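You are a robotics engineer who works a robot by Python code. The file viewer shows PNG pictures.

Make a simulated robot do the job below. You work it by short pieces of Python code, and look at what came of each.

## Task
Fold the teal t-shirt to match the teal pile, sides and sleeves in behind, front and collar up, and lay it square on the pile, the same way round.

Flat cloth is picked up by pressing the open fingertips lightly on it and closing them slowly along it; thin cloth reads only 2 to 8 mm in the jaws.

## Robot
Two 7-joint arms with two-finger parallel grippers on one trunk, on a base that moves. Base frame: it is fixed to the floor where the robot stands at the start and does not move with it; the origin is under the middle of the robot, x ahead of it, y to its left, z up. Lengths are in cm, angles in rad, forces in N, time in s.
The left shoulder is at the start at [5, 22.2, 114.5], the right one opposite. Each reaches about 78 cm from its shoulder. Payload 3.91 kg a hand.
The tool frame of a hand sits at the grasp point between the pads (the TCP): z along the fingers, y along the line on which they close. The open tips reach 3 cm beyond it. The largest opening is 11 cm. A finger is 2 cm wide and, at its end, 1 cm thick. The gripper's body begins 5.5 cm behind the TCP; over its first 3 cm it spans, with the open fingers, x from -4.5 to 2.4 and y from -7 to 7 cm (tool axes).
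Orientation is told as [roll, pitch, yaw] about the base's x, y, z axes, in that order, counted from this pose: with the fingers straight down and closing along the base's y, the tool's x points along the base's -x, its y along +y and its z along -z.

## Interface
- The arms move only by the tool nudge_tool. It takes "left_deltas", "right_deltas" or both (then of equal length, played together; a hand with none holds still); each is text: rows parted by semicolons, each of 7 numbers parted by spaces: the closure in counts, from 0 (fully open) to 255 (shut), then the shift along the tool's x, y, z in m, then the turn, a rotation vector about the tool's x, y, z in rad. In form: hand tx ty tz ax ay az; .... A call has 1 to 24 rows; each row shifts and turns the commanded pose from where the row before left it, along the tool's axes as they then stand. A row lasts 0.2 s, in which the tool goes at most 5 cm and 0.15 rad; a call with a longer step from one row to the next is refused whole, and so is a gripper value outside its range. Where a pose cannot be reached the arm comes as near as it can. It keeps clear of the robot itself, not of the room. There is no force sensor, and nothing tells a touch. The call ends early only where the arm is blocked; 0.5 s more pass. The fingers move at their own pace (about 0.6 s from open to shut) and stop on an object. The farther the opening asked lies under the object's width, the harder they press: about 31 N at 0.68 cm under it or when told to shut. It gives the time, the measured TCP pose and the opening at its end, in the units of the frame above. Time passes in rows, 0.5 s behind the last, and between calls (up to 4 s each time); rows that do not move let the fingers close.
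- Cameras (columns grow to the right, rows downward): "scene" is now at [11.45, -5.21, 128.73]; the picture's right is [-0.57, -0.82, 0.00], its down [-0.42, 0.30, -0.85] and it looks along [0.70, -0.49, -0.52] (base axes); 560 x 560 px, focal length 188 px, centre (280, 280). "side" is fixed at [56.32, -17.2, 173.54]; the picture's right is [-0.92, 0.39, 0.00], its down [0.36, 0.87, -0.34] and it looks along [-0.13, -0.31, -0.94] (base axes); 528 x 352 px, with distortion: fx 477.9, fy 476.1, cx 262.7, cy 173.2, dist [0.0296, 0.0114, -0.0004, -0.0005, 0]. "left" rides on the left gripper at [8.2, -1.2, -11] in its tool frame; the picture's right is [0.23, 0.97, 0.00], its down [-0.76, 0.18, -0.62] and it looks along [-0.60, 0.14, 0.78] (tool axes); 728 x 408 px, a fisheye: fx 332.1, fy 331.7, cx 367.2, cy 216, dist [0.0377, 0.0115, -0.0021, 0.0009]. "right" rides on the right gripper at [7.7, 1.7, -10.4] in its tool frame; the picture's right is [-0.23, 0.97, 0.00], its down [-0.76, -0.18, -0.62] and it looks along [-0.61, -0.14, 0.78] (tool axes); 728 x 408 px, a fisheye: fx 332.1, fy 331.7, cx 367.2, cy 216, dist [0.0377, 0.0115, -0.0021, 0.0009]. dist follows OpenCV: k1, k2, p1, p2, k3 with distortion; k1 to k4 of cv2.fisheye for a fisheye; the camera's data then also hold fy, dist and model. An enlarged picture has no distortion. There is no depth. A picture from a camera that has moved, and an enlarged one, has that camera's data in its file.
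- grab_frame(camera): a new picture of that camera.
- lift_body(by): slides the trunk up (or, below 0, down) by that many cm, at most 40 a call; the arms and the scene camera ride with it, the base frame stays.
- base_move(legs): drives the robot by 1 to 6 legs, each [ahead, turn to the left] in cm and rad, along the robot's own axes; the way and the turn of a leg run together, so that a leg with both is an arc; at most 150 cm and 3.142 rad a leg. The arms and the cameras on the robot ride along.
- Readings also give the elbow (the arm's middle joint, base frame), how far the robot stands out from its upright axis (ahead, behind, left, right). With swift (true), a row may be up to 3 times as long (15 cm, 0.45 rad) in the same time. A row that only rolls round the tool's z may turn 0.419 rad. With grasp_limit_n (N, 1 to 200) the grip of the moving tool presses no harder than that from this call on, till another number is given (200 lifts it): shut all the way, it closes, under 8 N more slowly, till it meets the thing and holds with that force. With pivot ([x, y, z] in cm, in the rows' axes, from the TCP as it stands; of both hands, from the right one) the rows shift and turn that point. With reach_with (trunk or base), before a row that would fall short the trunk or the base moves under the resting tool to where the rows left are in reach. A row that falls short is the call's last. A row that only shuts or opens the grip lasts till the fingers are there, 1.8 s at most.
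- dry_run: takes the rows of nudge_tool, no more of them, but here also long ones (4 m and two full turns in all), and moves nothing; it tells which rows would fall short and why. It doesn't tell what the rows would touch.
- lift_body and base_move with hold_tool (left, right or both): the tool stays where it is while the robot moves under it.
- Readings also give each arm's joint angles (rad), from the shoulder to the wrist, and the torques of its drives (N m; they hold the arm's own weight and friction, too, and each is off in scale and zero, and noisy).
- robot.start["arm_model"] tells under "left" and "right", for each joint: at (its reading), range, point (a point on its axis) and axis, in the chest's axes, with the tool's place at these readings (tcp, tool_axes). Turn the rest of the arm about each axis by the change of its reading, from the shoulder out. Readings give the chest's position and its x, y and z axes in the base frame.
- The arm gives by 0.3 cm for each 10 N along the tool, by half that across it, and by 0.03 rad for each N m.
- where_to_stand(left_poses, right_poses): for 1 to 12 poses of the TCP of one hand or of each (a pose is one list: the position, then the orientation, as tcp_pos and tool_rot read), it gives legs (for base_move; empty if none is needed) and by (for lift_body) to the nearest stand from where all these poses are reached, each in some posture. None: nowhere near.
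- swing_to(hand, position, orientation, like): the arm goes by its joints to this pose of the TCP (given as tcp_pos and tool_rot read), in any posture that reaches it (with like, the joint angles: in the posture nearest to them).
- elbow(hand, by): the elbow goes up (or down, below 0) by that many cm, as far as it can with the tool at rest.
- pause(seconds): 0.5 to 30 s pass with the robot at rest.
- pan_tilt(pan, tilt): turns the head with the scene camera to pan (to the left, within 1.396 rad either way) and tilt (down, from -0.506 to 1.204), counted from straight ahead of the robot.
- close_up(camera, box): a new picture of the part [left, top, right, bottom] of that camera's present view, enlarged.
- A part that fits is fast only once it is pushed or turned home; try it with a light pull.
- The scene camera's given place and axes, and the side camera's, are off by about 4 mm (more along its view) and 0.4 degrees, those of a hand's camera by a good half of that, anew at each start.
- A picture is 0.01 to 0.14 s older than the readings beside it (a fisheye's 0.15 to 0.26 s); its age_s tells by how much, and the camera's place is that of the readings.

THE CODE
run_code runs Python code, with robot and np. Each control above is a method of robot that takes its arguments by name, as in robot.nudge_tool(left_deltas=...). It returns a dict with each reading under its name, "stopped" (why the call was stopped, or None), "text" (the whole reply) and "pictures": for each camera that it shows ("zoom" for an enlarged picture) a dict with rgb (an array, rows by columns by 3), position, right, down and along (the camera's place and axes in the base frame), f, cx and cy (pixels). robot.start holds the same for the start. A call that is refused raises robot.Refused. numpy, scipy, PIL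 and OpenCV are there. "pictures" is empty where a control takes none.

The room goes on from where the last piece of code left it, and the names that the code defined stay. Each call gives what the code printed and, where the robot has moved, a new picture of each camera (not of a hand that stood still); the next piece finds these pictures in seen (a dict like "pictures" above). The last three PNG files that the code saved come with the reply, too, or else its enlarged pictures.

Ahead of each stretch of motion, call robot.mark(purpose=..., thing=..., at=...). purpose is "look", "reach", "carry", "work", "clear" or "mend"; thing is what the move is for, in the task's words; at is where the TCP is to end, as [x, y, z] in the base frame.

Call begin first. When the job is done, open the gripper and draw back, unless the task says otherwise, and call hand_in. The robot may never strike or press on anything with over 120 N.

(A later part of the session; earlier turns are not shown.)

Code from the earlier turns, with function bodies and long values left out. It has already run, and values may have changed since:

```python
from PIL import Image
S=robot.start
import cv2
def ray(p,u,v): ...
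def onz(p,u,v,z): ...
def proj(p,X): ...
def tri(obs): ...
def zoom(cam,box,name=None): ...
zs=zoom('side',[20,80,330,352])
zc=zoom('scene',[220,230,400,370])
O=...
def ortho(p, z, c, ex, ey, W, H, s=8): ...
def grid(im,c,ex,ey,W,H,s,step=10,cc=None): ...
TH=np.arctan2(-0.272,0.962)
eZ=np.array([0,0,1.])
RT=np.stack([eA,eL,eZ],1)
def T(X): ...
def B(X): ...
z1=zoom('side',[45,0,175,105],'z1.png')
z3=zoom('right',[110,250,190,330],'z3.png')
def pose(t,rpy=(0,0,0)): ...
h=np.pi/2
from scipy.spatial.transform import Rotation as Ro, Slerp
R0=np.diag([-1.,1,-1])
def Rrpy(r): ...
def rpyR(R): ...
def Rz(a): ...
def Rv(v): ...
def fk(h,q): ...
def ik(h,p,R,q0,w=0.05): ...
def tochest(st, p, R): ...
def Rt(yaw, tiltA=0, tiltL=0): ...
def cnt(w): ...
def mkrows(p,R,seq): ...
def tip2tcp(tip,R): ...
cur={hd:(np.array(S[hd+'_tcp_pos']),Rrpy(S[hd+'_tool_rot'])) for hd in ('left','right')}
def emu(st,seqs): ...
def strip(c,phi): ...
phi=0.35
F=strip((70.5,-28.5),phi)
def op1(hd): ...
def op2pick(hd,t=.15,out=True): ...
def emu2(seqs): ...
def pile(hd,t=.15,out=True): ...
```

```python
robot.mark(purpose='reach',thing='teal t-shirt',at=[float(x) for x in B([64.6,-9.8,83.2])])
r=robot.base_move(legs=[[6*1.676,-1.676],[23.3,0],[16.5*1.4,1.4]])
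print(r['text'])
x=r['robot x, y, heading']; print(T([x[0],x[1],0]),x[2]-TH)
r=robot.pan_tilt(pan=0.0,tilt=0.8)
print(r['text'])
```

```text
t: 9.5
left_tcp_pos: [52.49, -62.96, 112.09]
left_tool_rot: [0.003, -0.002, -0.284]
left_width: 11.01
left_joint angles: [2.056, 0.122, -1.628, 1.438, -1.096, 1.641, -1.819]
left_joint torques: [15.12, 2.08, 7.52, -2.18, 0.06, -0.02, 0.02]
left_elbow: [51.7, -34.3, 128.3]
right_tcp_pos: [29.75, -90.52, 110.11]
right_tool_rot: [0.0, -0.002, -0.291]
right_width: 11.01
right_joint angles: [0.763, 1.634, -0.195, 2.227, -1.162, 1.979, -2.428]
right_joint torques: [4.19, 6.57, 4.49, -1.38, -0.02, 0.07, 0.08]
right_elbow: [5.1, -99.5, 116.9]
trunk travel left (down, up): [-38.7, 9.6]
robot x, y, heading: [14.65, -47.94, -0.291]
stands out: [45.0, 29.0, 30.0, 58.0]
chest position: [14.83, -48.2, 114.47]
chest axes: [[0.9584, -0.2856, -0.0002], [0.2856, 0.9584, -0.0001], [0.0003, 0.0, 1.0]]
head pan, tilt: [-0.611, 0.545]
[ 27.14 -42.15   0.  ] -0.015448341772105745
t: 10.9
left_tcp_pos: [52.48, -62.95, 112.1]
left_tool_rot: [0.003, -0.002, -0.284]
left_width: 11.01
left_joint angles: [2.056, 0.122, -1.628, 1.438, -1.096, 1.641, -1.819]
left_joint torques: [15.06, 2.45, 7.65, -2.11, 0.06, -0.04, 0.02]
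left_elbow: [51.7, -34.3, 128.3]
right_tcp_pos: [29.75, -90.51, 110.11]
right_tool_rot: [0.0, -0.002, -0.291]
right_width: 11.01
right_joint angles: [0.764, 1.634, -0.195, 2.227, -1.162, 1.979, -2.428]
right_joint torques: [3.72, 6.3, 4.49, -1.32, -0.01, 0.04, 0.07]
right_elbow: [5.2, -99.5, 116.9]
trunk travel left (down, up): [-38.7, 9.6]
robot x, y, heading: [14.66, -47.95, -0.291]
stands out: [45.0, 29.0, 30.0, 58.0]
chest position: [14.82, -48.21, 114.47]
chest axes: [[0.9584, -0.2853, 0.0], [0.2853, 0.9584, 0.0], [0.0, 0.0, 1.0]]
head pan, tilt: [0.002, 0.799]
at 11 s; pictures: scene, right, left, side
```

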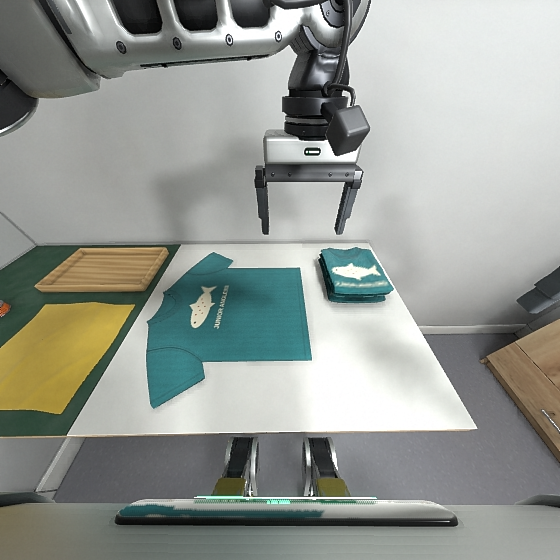

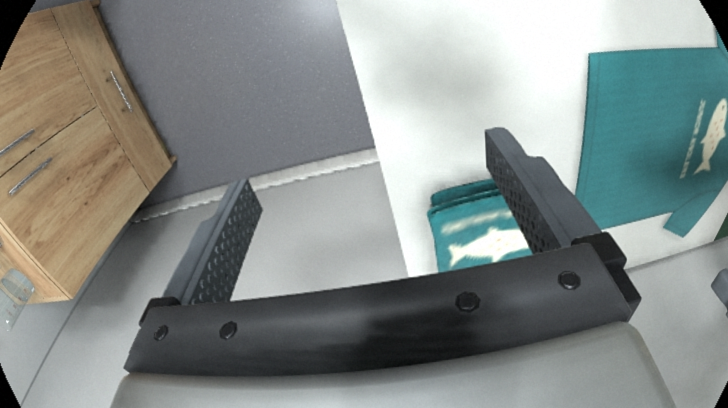

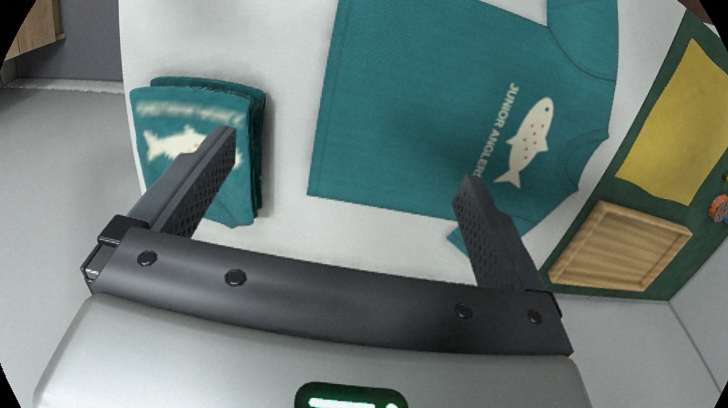

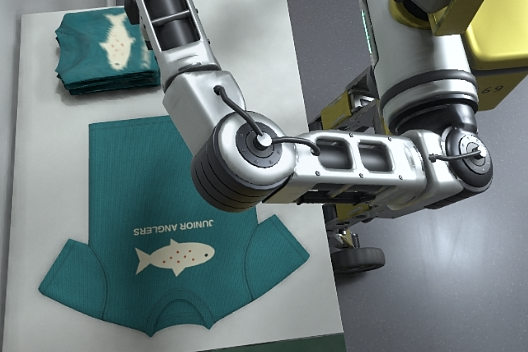

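```python
P1=dict(seen); last=r
a1=zoom('scene',[135,245,325,415],'a1.png')
a2=zoom('scene',[305,235,405,315],'a2.png')
a3=zoom('left',[120,60,330,240],'a3.png')
```

```text
at 11 s; pictures: a1.png, a2.png, a3.png
```

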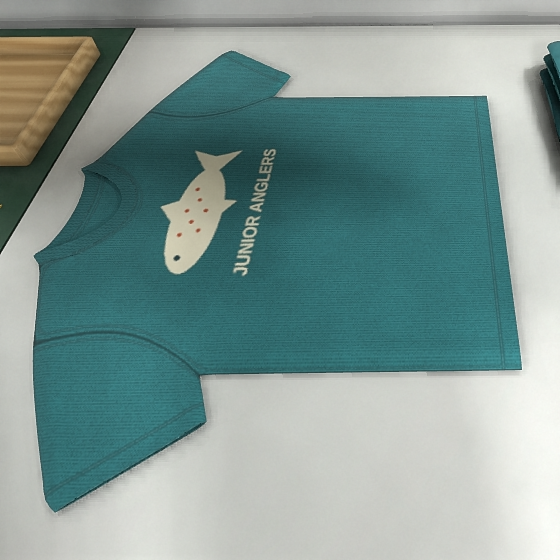

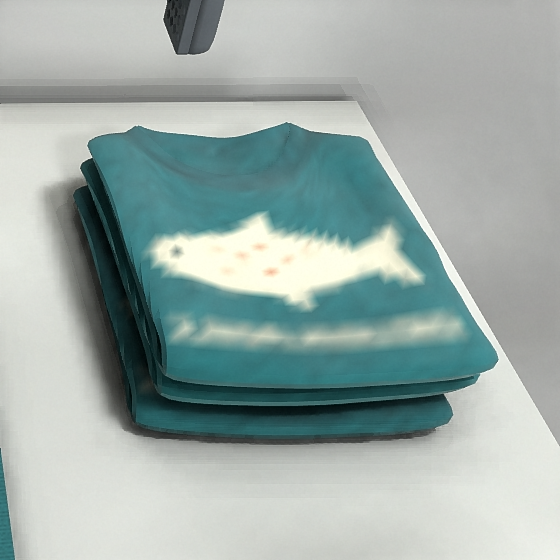

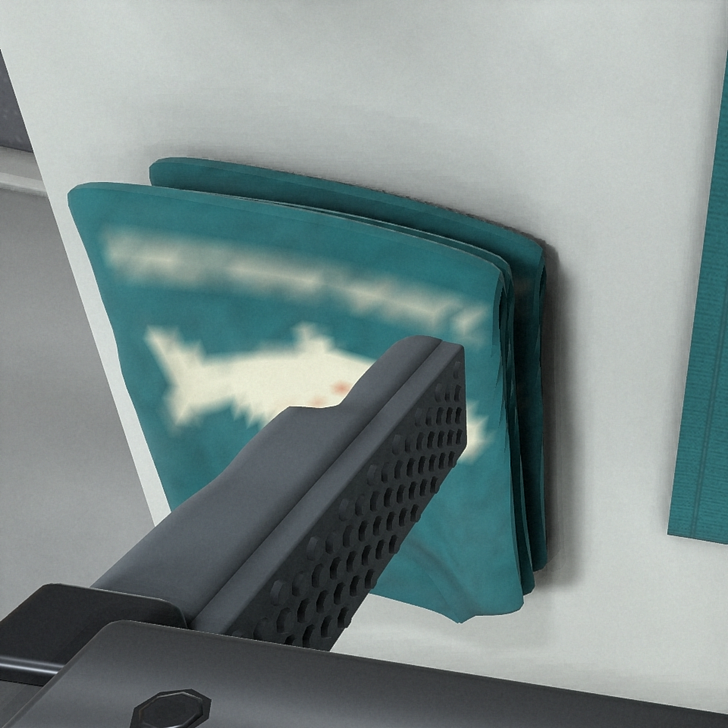

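```python
O['hemR'].append((a1,522,369)); O['hemL']+= [(a1,486,96),(a3,667,535)]; O['slRtip'].append((a1,53,511)); O['slRin'].append((a1,206,423)); O['eye'].append((a1,177,258))
O['neckN']=[(zs,281,324),(zc,63,326),(a1,34,256)]; O['neckF']=[(zs,206,334),(zc,50,275),(a1,82,169)]
for k,o in O.items():
    X,e=tri(o); print(k,T(X),e, 'a1@80.5',T(onz(*[x for x in o if x[0] is a1][0],80.5)))
for k,o in {'shL':[(z1,110,281),(a2,88,143),(a3,523,606)],'neck1':[(z1,80,240),(a2,137,126),(a3,460,623)],'neck2':[(z1,80,105),(a2,288,123)],'shR':[(z1,117,47),(a2,364,138)],'foldR':[(z1,399,15),(a2,497,360),(a3,70,190),(z3,162,320)],'foldL':[(z1,419,241),(a2,166,375),(a3,500,275)],'eye':[(z1,286,216),(a2,177,251)],'dot':[(z1,305,150),(a2,271,272),(a3,341,388)],'botfoldL':[(z1,432,283),(a2,134,420),(a3,544,255)],'botfoldR':[(a2,452,415),(a3,152,168),(z3,270,213)]}.items():
    X,e=tri(o); print(k,T(X),e)
print([T(onz(P1['scene'],*uv,80.1)) for uv in [(67,435),(477,428),(370,243)]])
```

```text
hemR [ 57.23 -50.32  80.38] [0.35, 0.2, 0.21, 0.18, 0.18] a1@80.5 [ 57.17 -50.48  80.5 ]
slRtip [ 47.84 -16.33  80.39] [0.08, 0.23, 0.17, 0.21, 0.12] a1@80.5 [ 47.84 -16.53  80.5 ]
slRin [ 53.54 -25.62  80.47] [0.27, 0.17, 0.07, 0.11, 0.14] a1@80.5 [ 53.39 -25.68  80.5 ]
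eye [ 67.87 -19.04  80.55] [0.26, 0.18, 0.14, 0.15, 0.07] a1@80.5 [ 67.95 -19.06  80.5 ]
hemL [ 90.27 -50.24  80.63] [0.22, 0.32, 0.16, 0.14, 0.19] a1@80.5 [ 90.51 -50.4   80.5 ]
neckN [68.41 -5.31 80.47] [0.16, 0.15, 0.05] a1@80.5 [68.34 -5.37 80.5 ]
neckF [79.14 -5.29 80.58] [0.21, 0.13, 0.11] a1@80.5 [79.21 -5.35 80.5 ]
shL [ 93.62 -57.47  85.6 ] [0.12, 0.29, 0.18]
neck1 [ 95.77 -61.02  85.35] [0.29, 0.33, 0.09]
neck2 [ 95.9  -71.08  85.43] [0.21, 0.21]
shR [ 93.33 -74.91  86.06] [0.27, 0.27]
foldR [ 74.81 -75.37  85.86] [0.27, 0.27, 0.15, 0.11]
foldL [ 74.7  -58.51  85.03] [0.28, 0.27, 0.1]
eye [ 82.59 -60.54  86.34] [0.31, 0.31]
dot [ 81.41 -65.62  85.84] [0.29, 0.29, 0.05]
botfoldL [ 74.67 -57.54  81.4 ] [0.26, 0.25, 0.18]
botfoldR [ 74.5  -74.59  81.92] [0.19, 0.24, 0.06]
[array([43.83, -1.83, 80.1 ]), array([ 43.91, -81.01,  80.1 ]), array([106.19, -81.69,  80.1 ])]
at 11 s; pictures: none, as the robot has not moved
```

```python
from scipy.interpolate import PchipInterpolator
HS=('left','right')
def meas(r,hd):
    R=RT.T@Rrpy(r[hd+'_tool_rot']); p=T(r[hd+'_tcp_pos']); return p+3*R[:,2],R
cmd={hd:(*meas(last,hd),11.0) for hd in HS}   # tip, R (table axes), width
def ease(n,k=0.3):
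    t=(np.arange(n)+.5)/n; v=np.minimum(1,np.minimum(t,1-t)/k) if k>0 else np.ones(n)
    return np.cumsum(v)/v.sum()
def path(hd,keys,n,k=0.3,ts=None,start=None):
    ks=[start or cmd[hd]]+list(keys)
    ts=np.linspace(0,1,len(ks)) if ts is None else np.array([0]+list(ts),float)
    s=np.clip(ease(n,k),0,1)
    P=PchipInterpolator(ts,np.array([np.r_[x[0],x[2]] for x in ks],float))(s)
    Rs=Slerp(ts,Ro.from_matrix(np.array([x[1] for x in ks])))(s).as_matrix()
    return [(P[i,:3],Rs[i],P[i,3]) for i in range(n)]
def torows(seqs):
    kw={}
    for hd,seq in seqs.items():
        p,R,_=cmd[hd]
        kw[hd+'_deltas']=mkrows(tip2tcp(p,R),R,[(tip2tcp(a,b),b,cnt(w)) for a,b,w in seq])
    return kw
def dry(seqs): return robot.dry_run(**torows(seqs))['text']
def report(r):
    print('t',r['t'],'stopped',r['stopped'],'chest',r['chest position'])
    for hd in HS:
        p,R=meas(r,hd); c=cmd[hd]
        print(hd,'tip',p,'err',p-c[0],'rot err',np.round(Ro.from_matrix(R@c[1].T).as_rotvec()*1000),'w',r[hd+'_width'],'\n   q',r[hd+'_joint angles'],'tq',r[hd+'_joint torques'])
def go(seqs,check=True,**k):
    global last
    if check:
        t=dry(seqs)
        if 'every row is in reach' not in t: raise RuntimeError(t)
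    r=robot.nudge_tool(**torows(seqs),**k)
    for hd,seq in seqs.items(): cmd[hd]=seq[-1]
    last=r; report(r); return r
def mark(purpose,thing,hd,seqs):
    a,b,_=seqs[hd][-1]; robot.mark(purpose=purpose,thing=thing,at=[round(float(x),1) for x in B(tip2tcp(a,b))])
G1={'left':np.array([64.7,-10.0,0]),'right':np.array([64.7,-48.7,0])}
zv=lambda z: np.array([0,0,z],float)
seqs={'left':path('left',[((66,-26,98),Rt(h/2),8),(G1['left']+zv(84),Rt(h),5.5)],18),
      'right':path('right',[((57,-65,93),Rt(-h/2),8),(G1['right']+zv(84),Rt(-h),5.5)],18)}
print(dry(seqs))
# check that a far pose can follow (right arm on the good branch)
s2={hd:seqs[hd]+[(np.array([80,cmd[hd][0][1]*0+(-10 if hd=='left' else -48),90]),seqs[hd][-1][1],5.5)] for hd in HS}
print(dry(s2))
mark('reach','teal t-shirt','left',seqs)
r=go(seqs)
```

```text
every row is in reach
every row is in reach
t 15.1 stopped None chest [14.83, -48.21, 114.34]
left tip [ 64.73 -10.02  84.04] err [ 0.03 -0.02  0.04] rot err [4. 0. 2.] w 5.6 
   q [1.841, 1.244, -2.182, 2.018, -1.651, 1.218, -0.794] tq [10.39, -1.94, 7.86, 1.35, 0.04, -0.03, 0.02]
right tip [ 64.68 -48.67  84.05] err [-0.02  0.03  0.05] rot err [-3.  4. -4.] w 5.54 
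   q [1.101, 0.447, -1.325, 1.901, -1.96, 1.733, -0.213] tq [10.61, -0.36, 5.48, 2.75, -0.08, 0.0, 0.1]
at 15 s; pictures: scene, right, left, side
```

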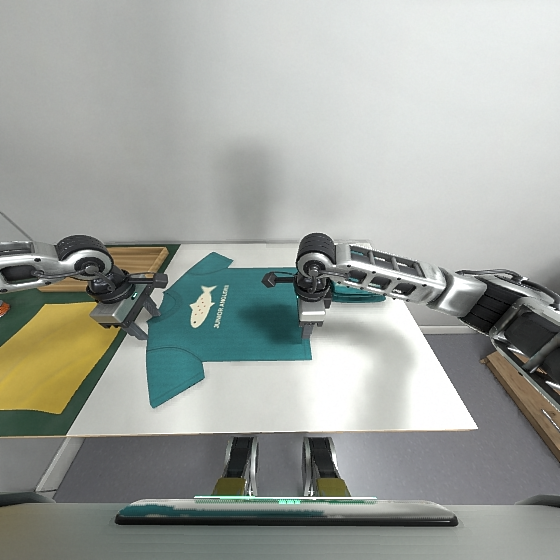

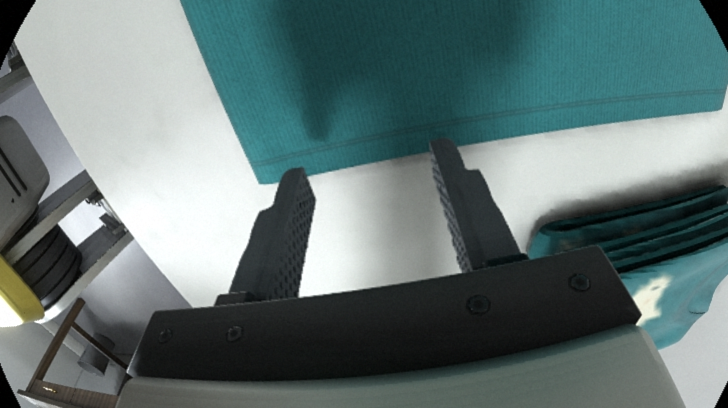

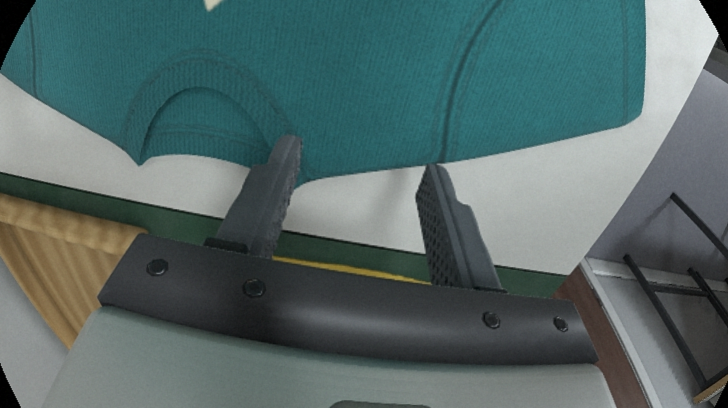

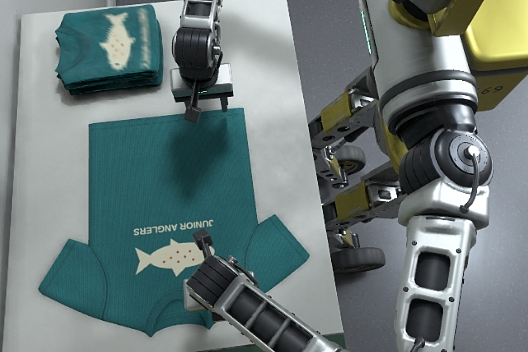

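```python
P2=dict(seen)
b1=zoom('right',[230,110,480,240],'b1.png'); b2=zoom('left',[110,90,480,230],'b2.png')
for k,ob in {'hemR':(P2['right'],259,184),'hemL':(P2['right'],722,109),'neckF':(P2['left'],141,165),'slRtip':(P2['left'],641,118)}.items():
    X,e=tri(O[k]+[ob]); print(k,T(X),e,'alone@80.4',T(onz(*ob,80.4)))
def overlay(p,pts,name,col=(255,0,0)):
    im=p['rgb'].copy()
    for u,v in proj(p,B(np.array(pts))):
        if abs(u)<5000 and abs(v)<5000: cv2.circle(im,(int(round(u)),int(round(v))),2,col,-1)
    Image.fromarray(im).save(name)
def tips(hd,r,z=None):
    p,R=meas(r,hd); w=r[hd+'_width']; out=[]
    for sx in (-1,1):
        for y in (-w/2-1,-w/2,w/2,w/2+1):
            q=p+R@np.array([sx,y,0]); 
            if z is not None: q[2]=z
            out.append(q)
    return out
overlay(b1,tips('right',last)+tips('right',last,80.4),'b1.png'); overlay(b2,tips('left',last)+tips('left',last,80.4),'b2.png')
```

```text
hemR [ 57.21 -50.26  80.4 ] [0.31, 0.22, 0.2, 0.21, 0.23, 0.16] alone@80.4 [ 57.22 -50.08  80.4 ]
hemL [ 90.26 -50.2   80.66] [0.19, 0.35, 0.17, 0.17, 0.16, 0.16] alone@80.4 [ 90.75 -50.22  80.4 ]
neckF [79.18 -5.31 80.52] [0.24, 0.14, 0.05, 0.1] alone@80.4 [79.25 -5.34 80.4 ]
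slRtip [ 47.8  -16.4   80.48] [0.15, 0.15, 0.25, 0.23, 0.12, 0.29] alone@80.4 [ 47.57 -16.66  80.4 ]
at 15 s; pictures: b1.png, b2.png
```

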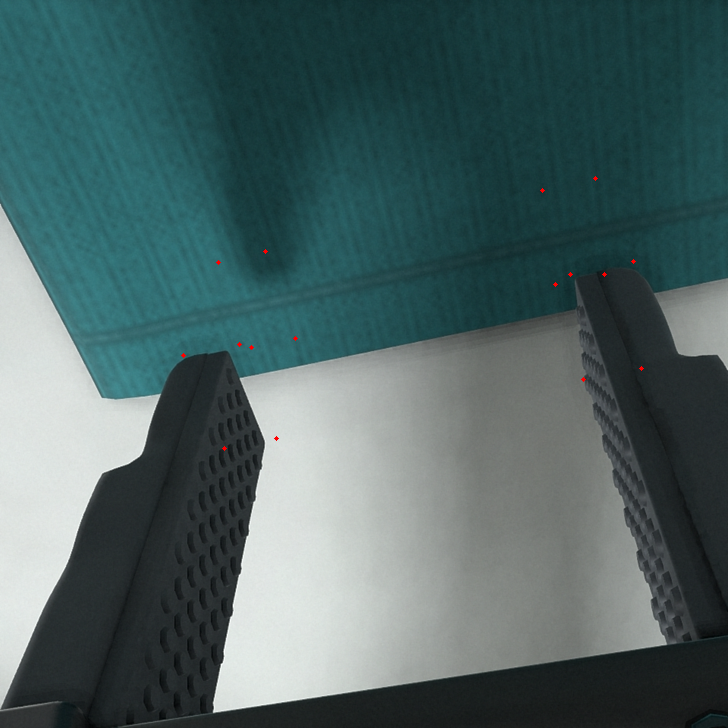

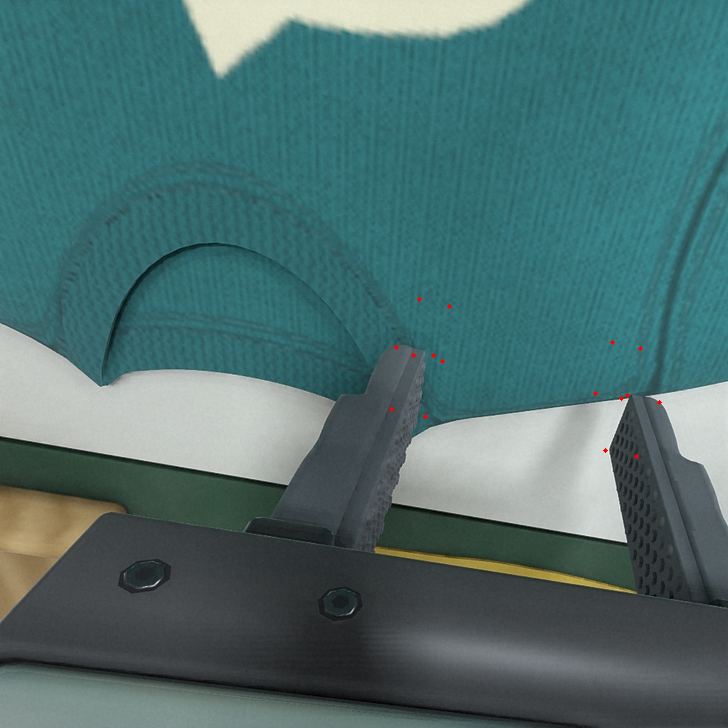

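```python
G1={'left':np.array([64.7,-10.1,0]),'right':np.array([64.7,-48.6,0])}
Y={'left':h,'right':-h}
seqs={hd:path(hd,[(G1[hd]+zv(80.2),Rt(Y[hd]),5.5)],6,k=.5) for hd in HS}
mark('reach','teal t-shirt','left',seqs)
r=go(seqs)
```

```text
t 17.0 stopped None chest [14.8, -48.21, 114.51]
left tip [ 64.73 -10.18  80.27] err [ 0.03 -0.08  0.07] rot err [ 4. -2. -0.] w 5.5 
   q [1.686, 1.211, -2.142, 1.97, -1.726, 1.133, -0.773] tq [10.78, -0.23, 7.49, 1.95, 0.08, 0.02, 0.05]
right tip [ 64.68 -48.58  80.29] err [-0.02  0.02  0.09] rot err [-3.  2. -2.] w 5.54 
   q [1.044, 0.445, -1.379, 1.852, -2.037, 1.655, -0.241] tq [10.21, -0.39, 4.82, 2.52, -0.03, 0.0, 0.08]
at 17 s; pictures: scene, right, left, side
```

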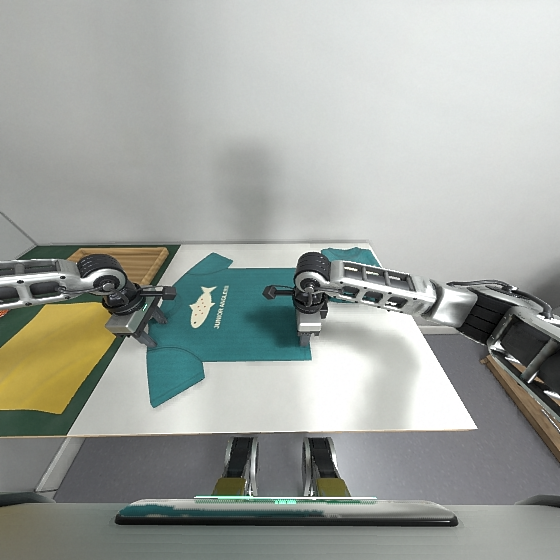

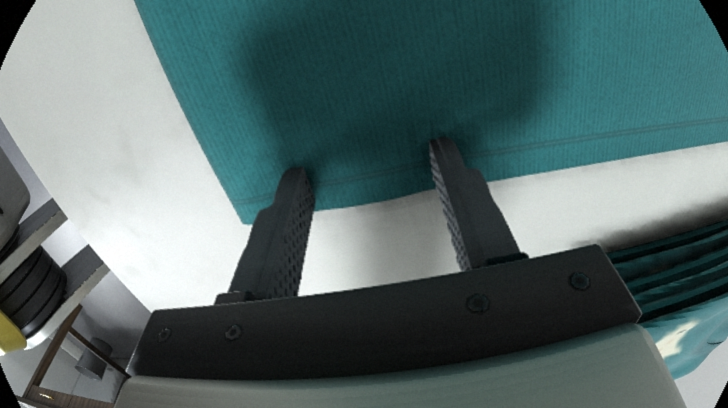

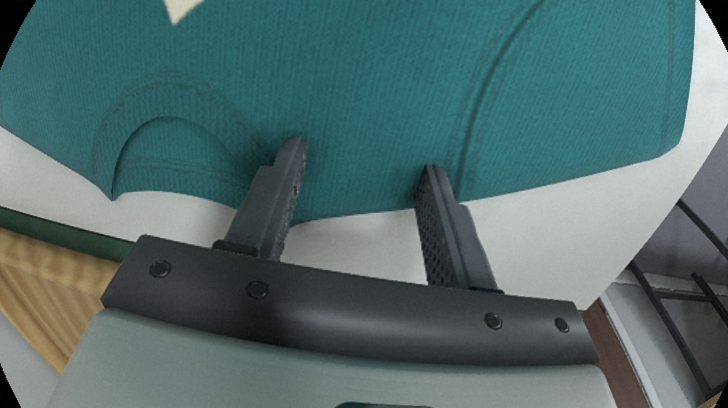

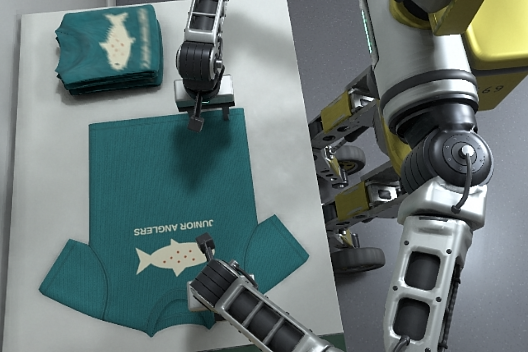

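```python
seqs={hd:path(hd,[(G1[hd]+zv(79.95),Rt(Y[hd]),5.5)],1) for hd in HS}
r=go(seqs)
b1=zoom('right',[230,110,530,260],'b1.png'); b2=zoom('left',[220,110,500,260],'b2.png')
```

```text
t 17.3 stopped None chest [14.75, -48.21, 114.52]
left tip [ 64.74 -10.18  80.2 ] err [ 0.04 -0.08  0.25] rot err [ 4. -4. -0.] w 5.5 
   q [1.682, 1.21, -2.14, 1.969, -1.728, 1.127, -0.773] tq [8.35, -1.27, 6.2, 1.32, -0.02, -0.27, 0.04]
right tip [ 64.69 -48.58  80.26] err [-0.01  0.02  0.31] rot err [-2.  0. -2.] w 5.54 
   q [1.042, 0.445, -1.381, 1.85, -2.04, 1.651, -0.243] tq [8.69, -0.08, 3.75, 1.77, -0.17, -0.22, 0.02]
at 17 s; pictures: scene, side, b1.png, b2.png
```

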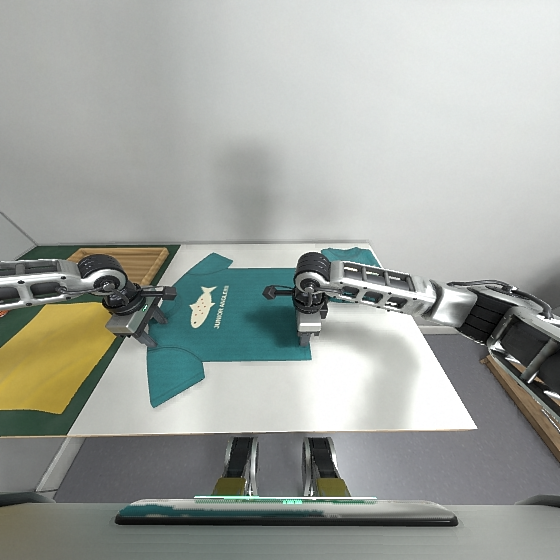

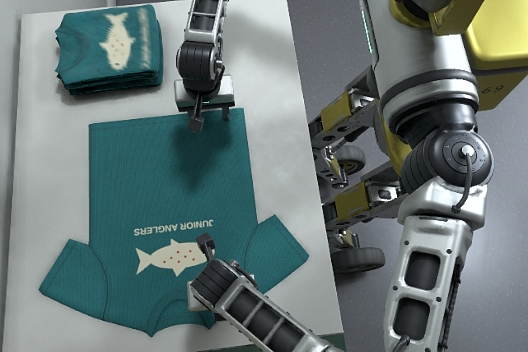

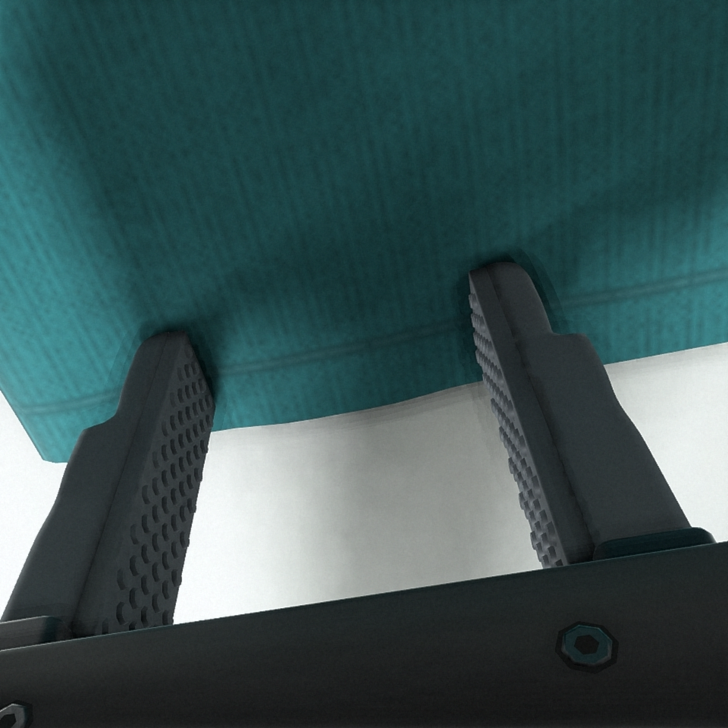

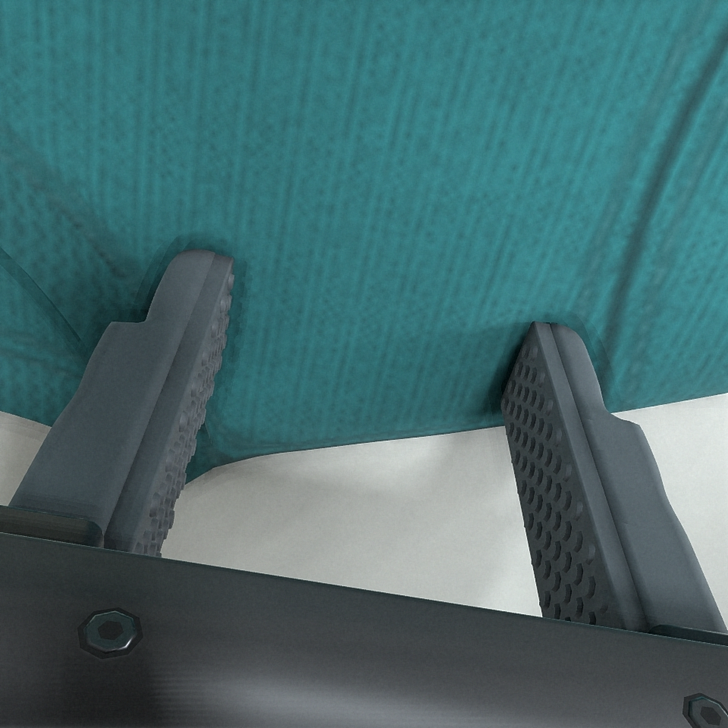

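```python
seqs={hd:[(cmd[hd][0],cmd[hd][1],w) for w in np.linspace(5.0,0,11)] for hd in HS}
mark('work','teal t-shirt','left',seqs)
r=go(seqs)
b1=zoom('right',[230,90,530,260],'b1.png'); b2=zoom('left',[220,90,500,260],'b2.png')
```

```text
t 21.9 stopped None chest [14.76, -48.2, 114.5]
left tip [ 64.78 -10.18  80.22] err [ 0.08 -0.08  0.27] rot err [ 4. -0. -2.] w 0.45 
   q [1.681, 1.208, -2.136, 1.965, -1.724, 1.133, -0.777] tq [9.3, -0.68, 6.15, 1.27, -0.03, -0.08, 0.03]
right tip [ 64.71 -48.53  80.27] err [0.01 0.07 0.32] rot err [ 5. -3.  1.] w 0.42 
   q [1.042, 0.449, -1.379, 1.855, -2.042, 1.644, -0.246] tq [8.7, 1.11, 3.64, 1.84, -0.17, 0.1, 0.07]
at 22 s; pictures: scene, right, left, side, b1.png, b2.png
```

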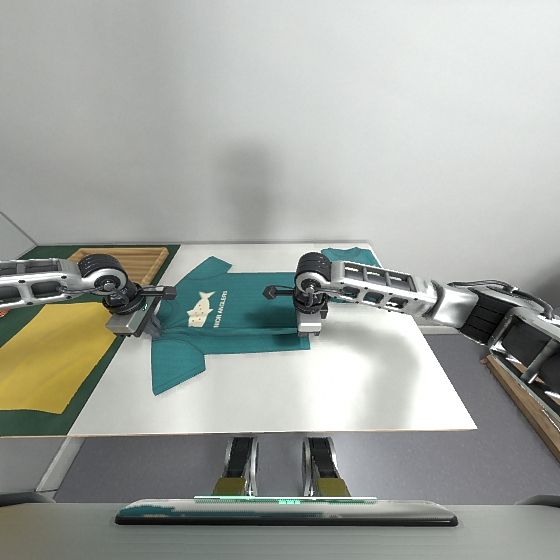

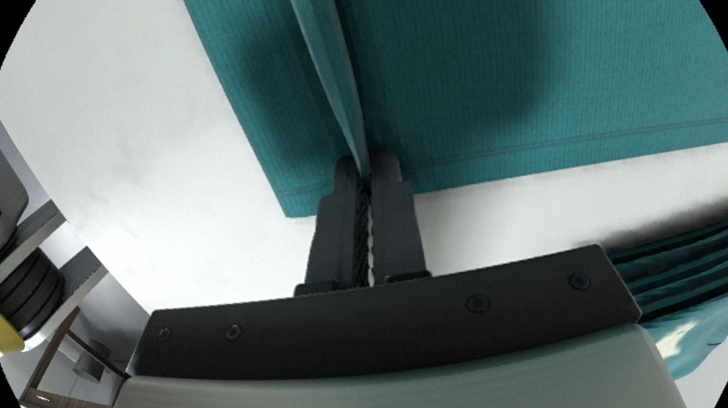

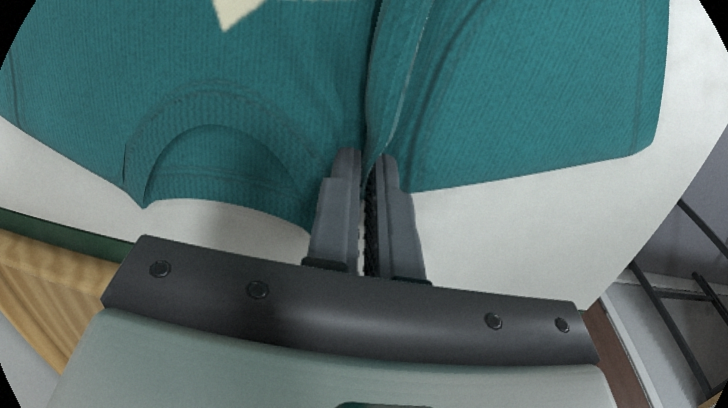

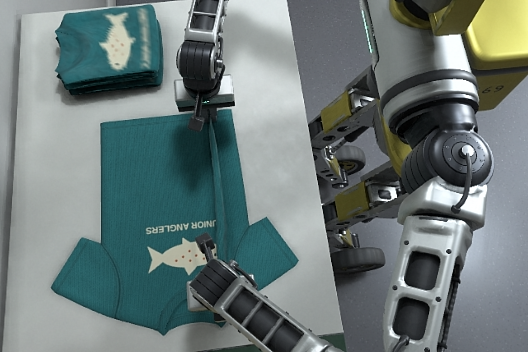

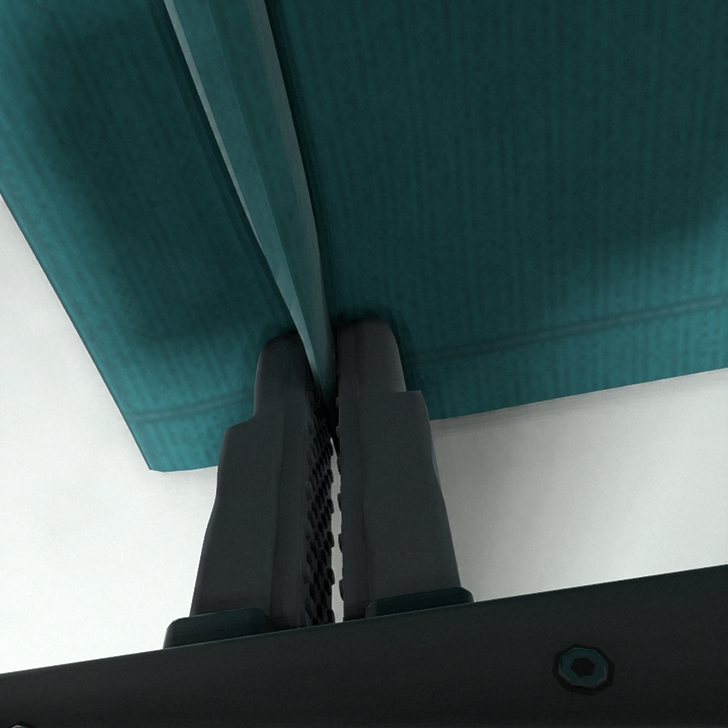

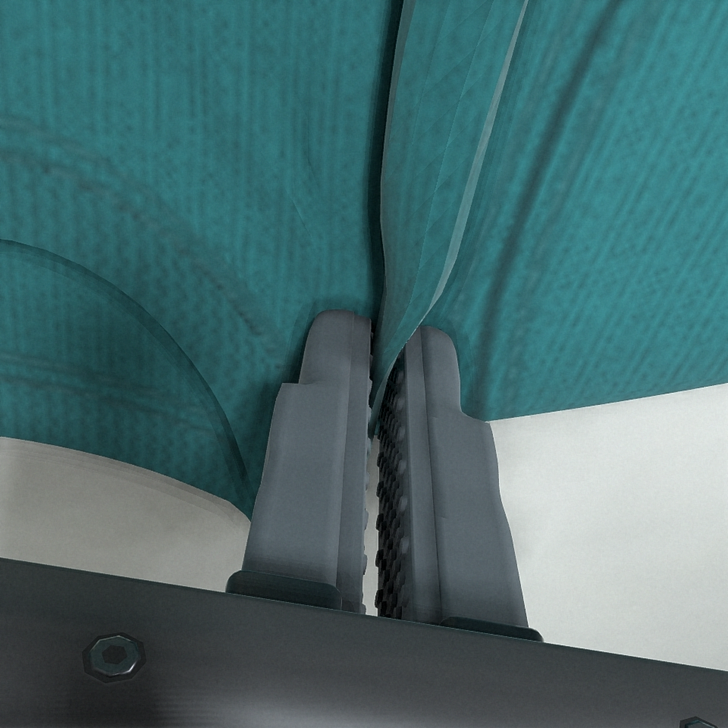

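```python
UU={'left':4.75,'right':43.4}
def op2pick(hd,t=.15,out=True):
    if hd=='left': R=Rz(-phi)@Rt(np.pi,t); vv=1.7
    else: R=Rz(-phi)@Rt(-np.pi if out else 0,-t); vv=16.3
    return [(F(22.8,vv,90),R),(F(22.8,vv,80.5),R),(F(22.8,vv,103),R)]
for c,phi in [((70.5,-28.5),.35),((69,-30),.35),((69,-31),.45),((68,-30),.3),((70,-31),.45),((67,-31),.3)]:
    F=strip(c,phi); seqs={}
    for hd in HS:
        uu=UU[hd]; Rf=lambda t: Rz(-phi)@Rt(Y[hd],t)
        o=[(G1[hd]+zv(100),Rt(Y[hd],.1)),(F(uu,-1,115),Rf(.2)),(F(uu,19,95),Rf(.3)),(F(uu,10,88),Rf(.55)),(F(uu,2.5,81.3),Rf(.55)),(F(uu,-1.5,82),Rf(.45)),(F(uu,-1.5,88),Rf(.2))]+op2pick(hd)+pile(hd)
        seqs[hd]=[(a,b,0) for a,b in o]
    print(c,phi,F(45,18,0),dry(seqs))
```

```text
(70.5, -28.5) 0.35 [ 71.24 -52.72   0.  ] right hand would fall short: row 2, 9, 10 (row 2: the arm would meet the robot's body; short by 3.1 cm and 0.052 rad; another posture of the arm reaches the last pose; with reach_with the robot looks for a place from which the rows are in reach)
(69, -30) 0.35 [ 69.74 -54.22   0.  ] right hand would fall short: row 2 (row 2: the arm would meet the robot's body; short by 4.2 cm and 0.07 rad; another posture of the arm reaches the last pose; with reach_with the robot looks for a place from which the rows are in reach)
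(69, -31) 0.45 [ 67.32 -55.17   0.  ] right hand would fall short: row 2, 3 (row 2: the arm would meet the robot's body; short by 5.1 cm and 0.105 rad; another posture of the arm reaches the last pose; with reach_with the robot looks for a place from which the rows are in reach)
(68, -30) 0.3 [ 69.95 -54.15   0.  ] right hand would fall short: row 2 (row 2: the arm would meet the robot's body; short by 4.2 cm and 0.07 rad; another posture of the arm reaches the last pose; with reach_with the robot looks for a place from which the rows are in reach)
(70, -31) 0.45 [ 68.32 -55.17   0.  ] right hand would fall short: row 2, 3 (row 2: the arm would meet the robot's body; short by 4.4 cm and 0.087 rad; another posture of the arm reaches the last pose; with reach_with the robot looks for a place from which the rows are in reach)
(67, -31) 0.3 [ 68.95 -55.15   0.  ] right hand would fall short: row 2, 3 (row 2: the arm would meet the robot's body; short by 4.8 cm and 0.087 rad; another posture of the arm reaches the last pose; with reach_with the robot looks for a place from which the rows are in reach)
at 22 s; pictures: scene, side
```

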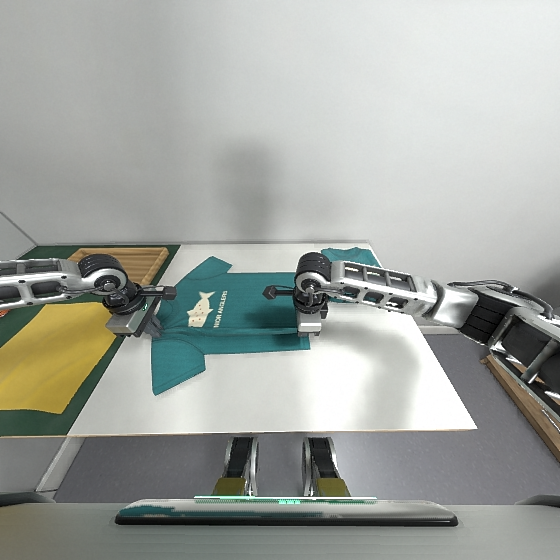

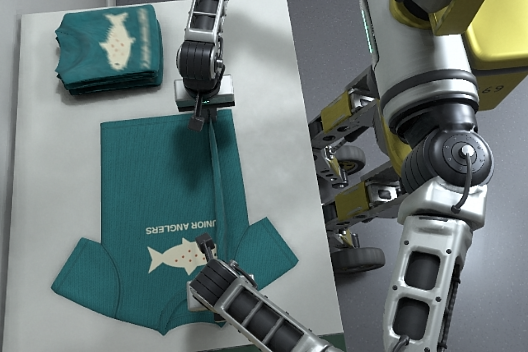

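```python
phi=.3; c0=(68.5,-30.5); F=strip(c0,phi)
SEP=38.8
def pair(v,z,tilt,ph=None,du=0):
    ph=phi if ph is None else ph
    pl=F(4.75+du,v,z); pr=pl+SEP*np.array([-np.sin(ph),-np.cos(ph),0])
    return {'left':(pl,Rz(-ph)@Rt(h,tilt),0),'right':(pr,Rz(-ph)@Rt(-h,tilt),0)}
ks=[pair(-1,114,.05,.14),pair(8,105,.1),pair(19,95,.3),pair(10,88,.55),pair(2.5,81.3,.55),pair(-1.5,82,.45),pair(-1.5,88,.2)]
print(ks[0])
print(dry({hd:[k[hd] for k in ks]+[(a,b,0) for a,b in op2pick(hd)+pile(hd)] for hd in HS}))
seqs={'left':path('left',[((64.7,-10.0,92),Rt(h),0)],8),'right':path('right',[((64.7,-48.75,92),Rt(-h),0)],8)}
mark('work','teal t-shirt','left',seqs)
r=go(seqs)
b1=zoom('scene',[110,230,350,410],'b1.png')
```

```text
{'left': (array([ 64.19, -10.59, 114.  ]), array([[-0.14, -0.99,  0.05],
       [-0.99,  0.14, -0.01],
       [-0.  , -0.05, -1.  ]]), 0), 'right': (array([ 58.78, -49.01, 114.  ]), array([[ 0.14,  0.99,  0.05],
       [ 0.99, -0.14, -0.01],
       [-0.  ,  0.05, -1.  ]]), 0)}
every row is in reach
t 23.9 stopped None chest [14.82, -48.21, 114.48]
left tip [ 64.74 -10.06  92.1 ] err [ 0.04 -0.06  0.1 ] rot err [ 2. -0. -2.] w 0.45 
   q [1.918, 1.306, -1.976, 2.059, -1.525, 1.468, -0.826] tq [9.25, -2.87, 7.83, 0.55, -0.16, -0.01, 0.04]
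right tip [ 64.71 -48.69  92.08] err [0.01 0.06 0.08] rot err [ 5. -2. -1.] w 0.42 
   q [1.388, 0.471, -1.382, 1.948, -1.688, 1.721, -0.133] tq [10.89, 0.58, 5.57, 0.76, -0.12, 0.08, 0.04]
at 24 s; pictures: scene, right, left, side, b1.png
```

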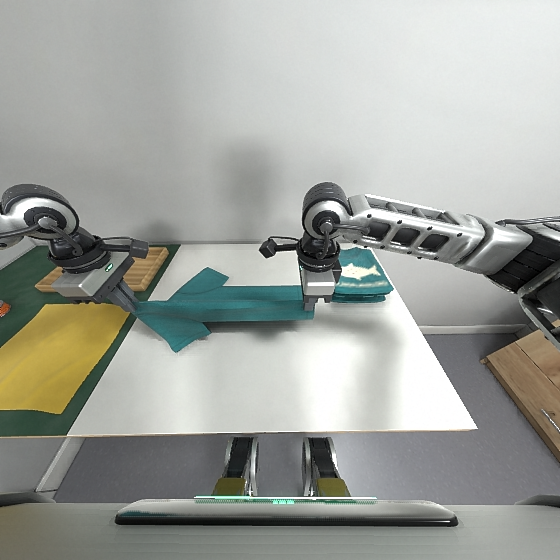

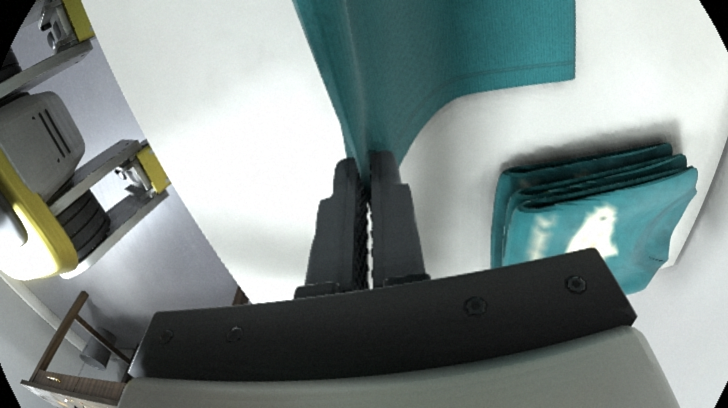

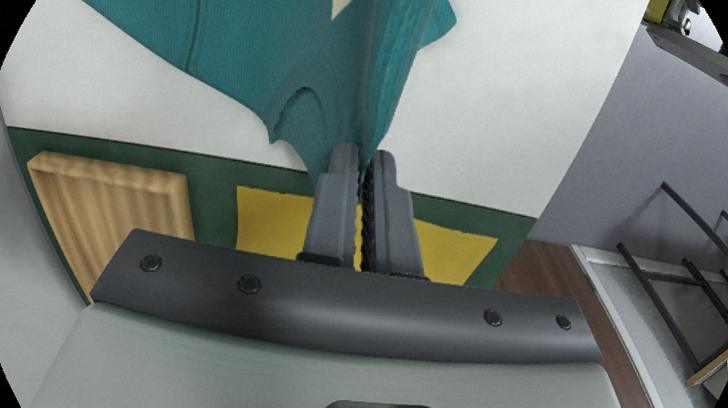

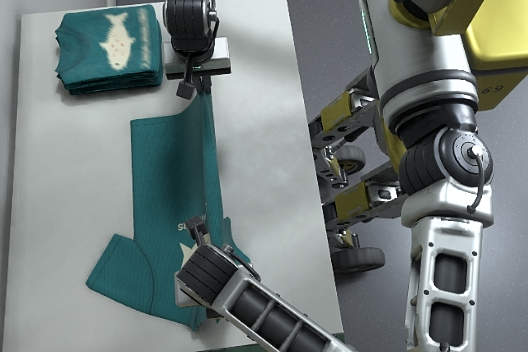

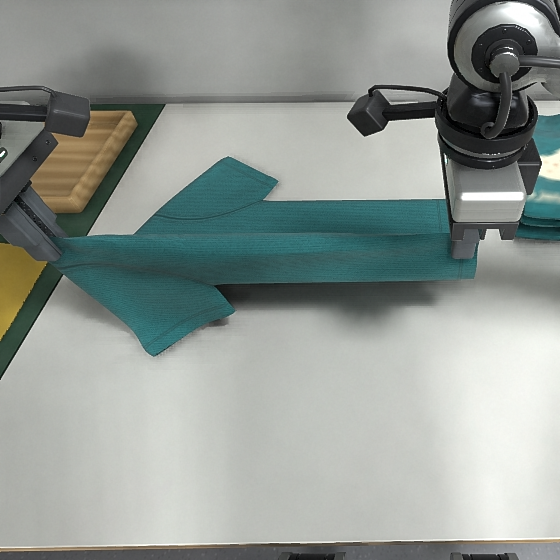

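```python
k=pair(-1,114.5,.05,.14)
seqs={hd:path(hd,[k[hd]],14) for hd in HS}
mark('work','teal t-shirt','left',seqs)
r=go(seqs)
b1=zoom('scene',[40,130,360,420],'b1.png')
```

```text
t 27.2 stopped None chest [14.83, -48.2, 114.51]
left tip [ 64.27 -10.62 114.51] err [ 0.08 -0.03  0.01] rot err [-2.  3. -1.] w 0.45 
   q [2.328, 1.157, -1.731, 1.829, -1.148, 1.96, -0.96] tq [9.94, -5.26, 7.07, -1.5, -0.19, 0.04, -0.03]
right tip [ 58.79 -48.99 114.51] err [0.01 0.01 0.01] rot err [2. 3. 0.] w 0.42 
   q [2.138, 0.473, -1.407, 1.902, -0.991, 1.777, 0.086] tq [9.3, 0.26, 4.79, -2.77, -0.11, 0.32, 0.16]
at 28 s; pictures: scene, right, left, side, b1.png
```

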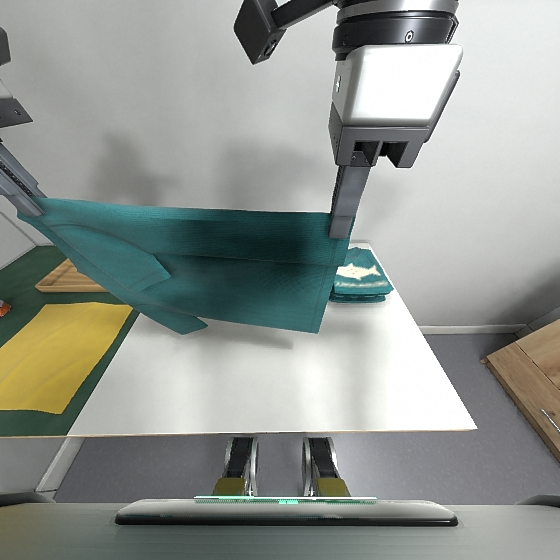

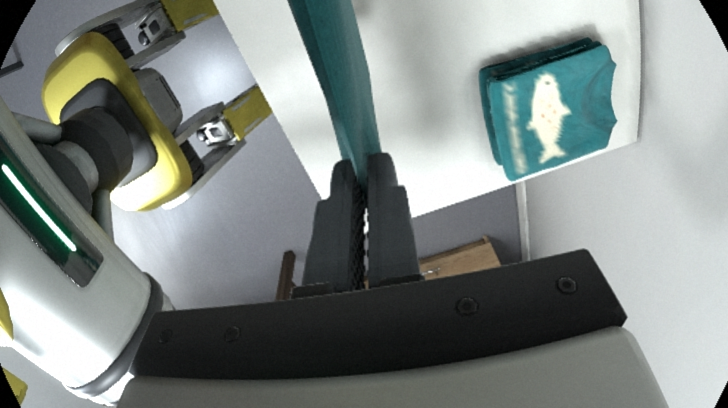

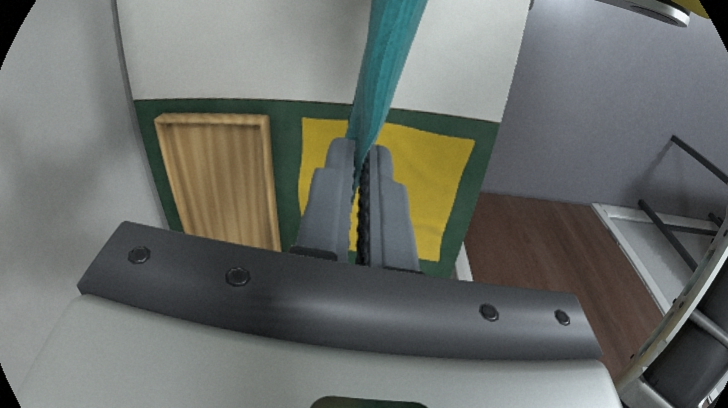

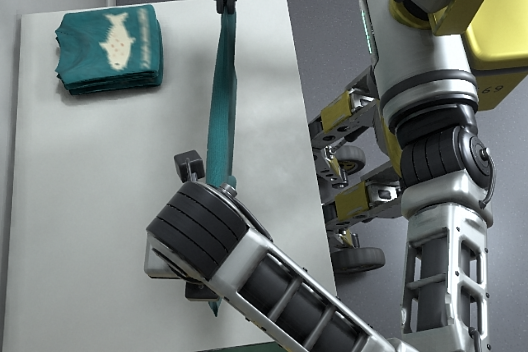

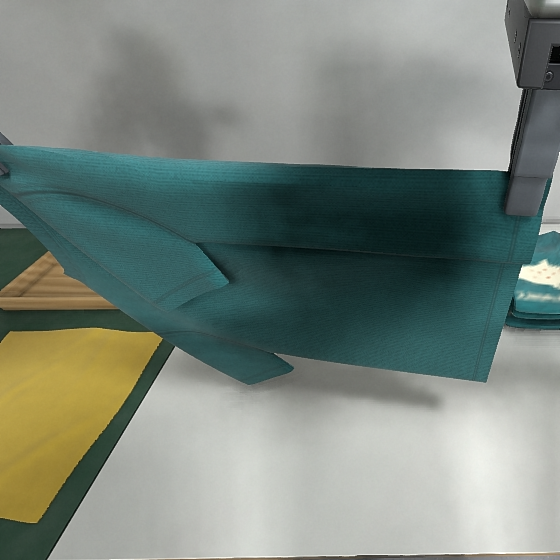

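```python
def onplane(p,u,v,P,n):
    o,d=ray(p,u,v); o=T(o); d=T(d); return o+d*((P-o)@n)/(d@n)
pl,pr=meas(last,'left')[0],meas(last,'right')[0]
uu=(pr-pl)/np.linalg.norm(pr-pl); n=np.cross(eZ,uu)
for k,(uv,off) in {'sleeve2tip':((250,384),0),'sleeve2in':((293,369),0),'hem2':((486,381),0),'hem1':((521,265),-.5),'flapmid':((360,253),-.7),'sl1in':((229,283),-.7),'sl1tip':((165,310),-.7),'apexR':((500,171),0),'apexmid':((280,162),0),'apexL':((30,147),0)}.items():
    X=onplane(b1,*uv,pl+off*n,n); print(k,X,'u',round((X-pl)@uu+4.75,1),'below tip',round(pl[2]-X[2],1))
b2=zoom('scene',[150,290,240,350],'b2.png')
```

```text
sleeve2tip [ 63.2  -18.11  82.69] u 12.3 below tip 31.8
sleeve2in [ 62.03 -26.28  88.67] u 20.6 below tip 25.8
hem2 [ 58.58 -50.49  91.34] u 45.0 below tip 23.2
hem1 [ 58.09 -50.38 109.95] u 45.0 below tip 4.6
flapmid [ 59.65 -38.03 109.96] u 32.5 below tip 4.6
sl1in [ 61.51 -24.96 104.94] u 19.3 below tip 9.6
sl1tip [ 62.89 -15.36  99.6 ] u 9.6 below tip 14.9
apexR [ 58.97 -47.72 117.  ] u 42.2 below tip -2.5
apexmid [ 61.01 -33.42 116.71] u 27.8 below tip -2.2
apexL [ 63.68 -14.73 116.7 ] u 8.9 below tip -2.2
at 28 s; pictures: b2.png
```

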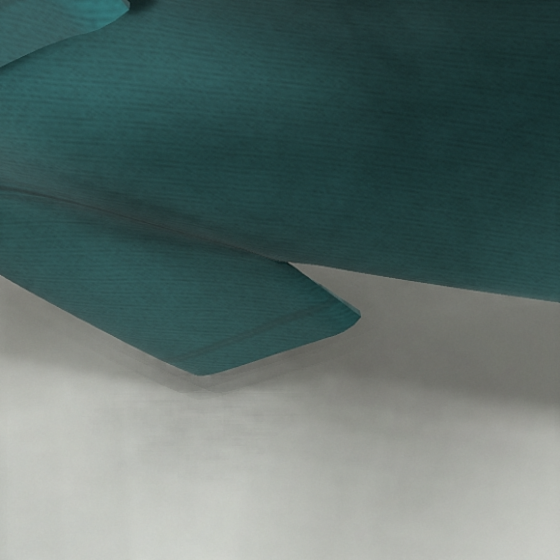

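```python
ks=[pair(0.3,112.8,.05,.16,-.1),pair(5,109.4,.08,.23,-.3),pair(12,103.4,.1,.3,-.5),pair(21,94.3,.15,.3,-.5)]
seqs={hd:path(hd,[k[hd] for k in ks],20,k=.2,ts=[.08,.28,.58,1]) for hd in HS}
mark('work','teal t-shirt','left',seqs)
r=go(seqs)
b1=zoom('scene',[110,220,350,400],'b1.png')
b2=zoom('side',[60,70,300,352],'b2.png')
```

```text
t 32.4 stopped None chest [14.83, -48.21, 114.56]
left tip [ 85.38 -16.69  94.23] err [ 0.03 -0.08 -0.07] rot err [ 3.  2. -0.] w 0.45 
   q [1.754, 0.7, -1.838, 1.25, -1.428, 1.333, -1.33] tq [18.51, -0.09, 8.03, -0.27, -0.21, -0.21, 0.01]
right tip [ 73.9  -53.64  94.31] err [0.01 0.04 0.01] rot err [5. 8. 3.] w 0.42 
   q [1.758, 0.534, -1.758, 1.749, -1.571, 1.442, -0.079] tq [12.36, 0.84, 5.94, -0.3, -0.29, 0.12, 0.18]
at 33 s; pictures: scene, right, left, side, b1.png, b2.png
```

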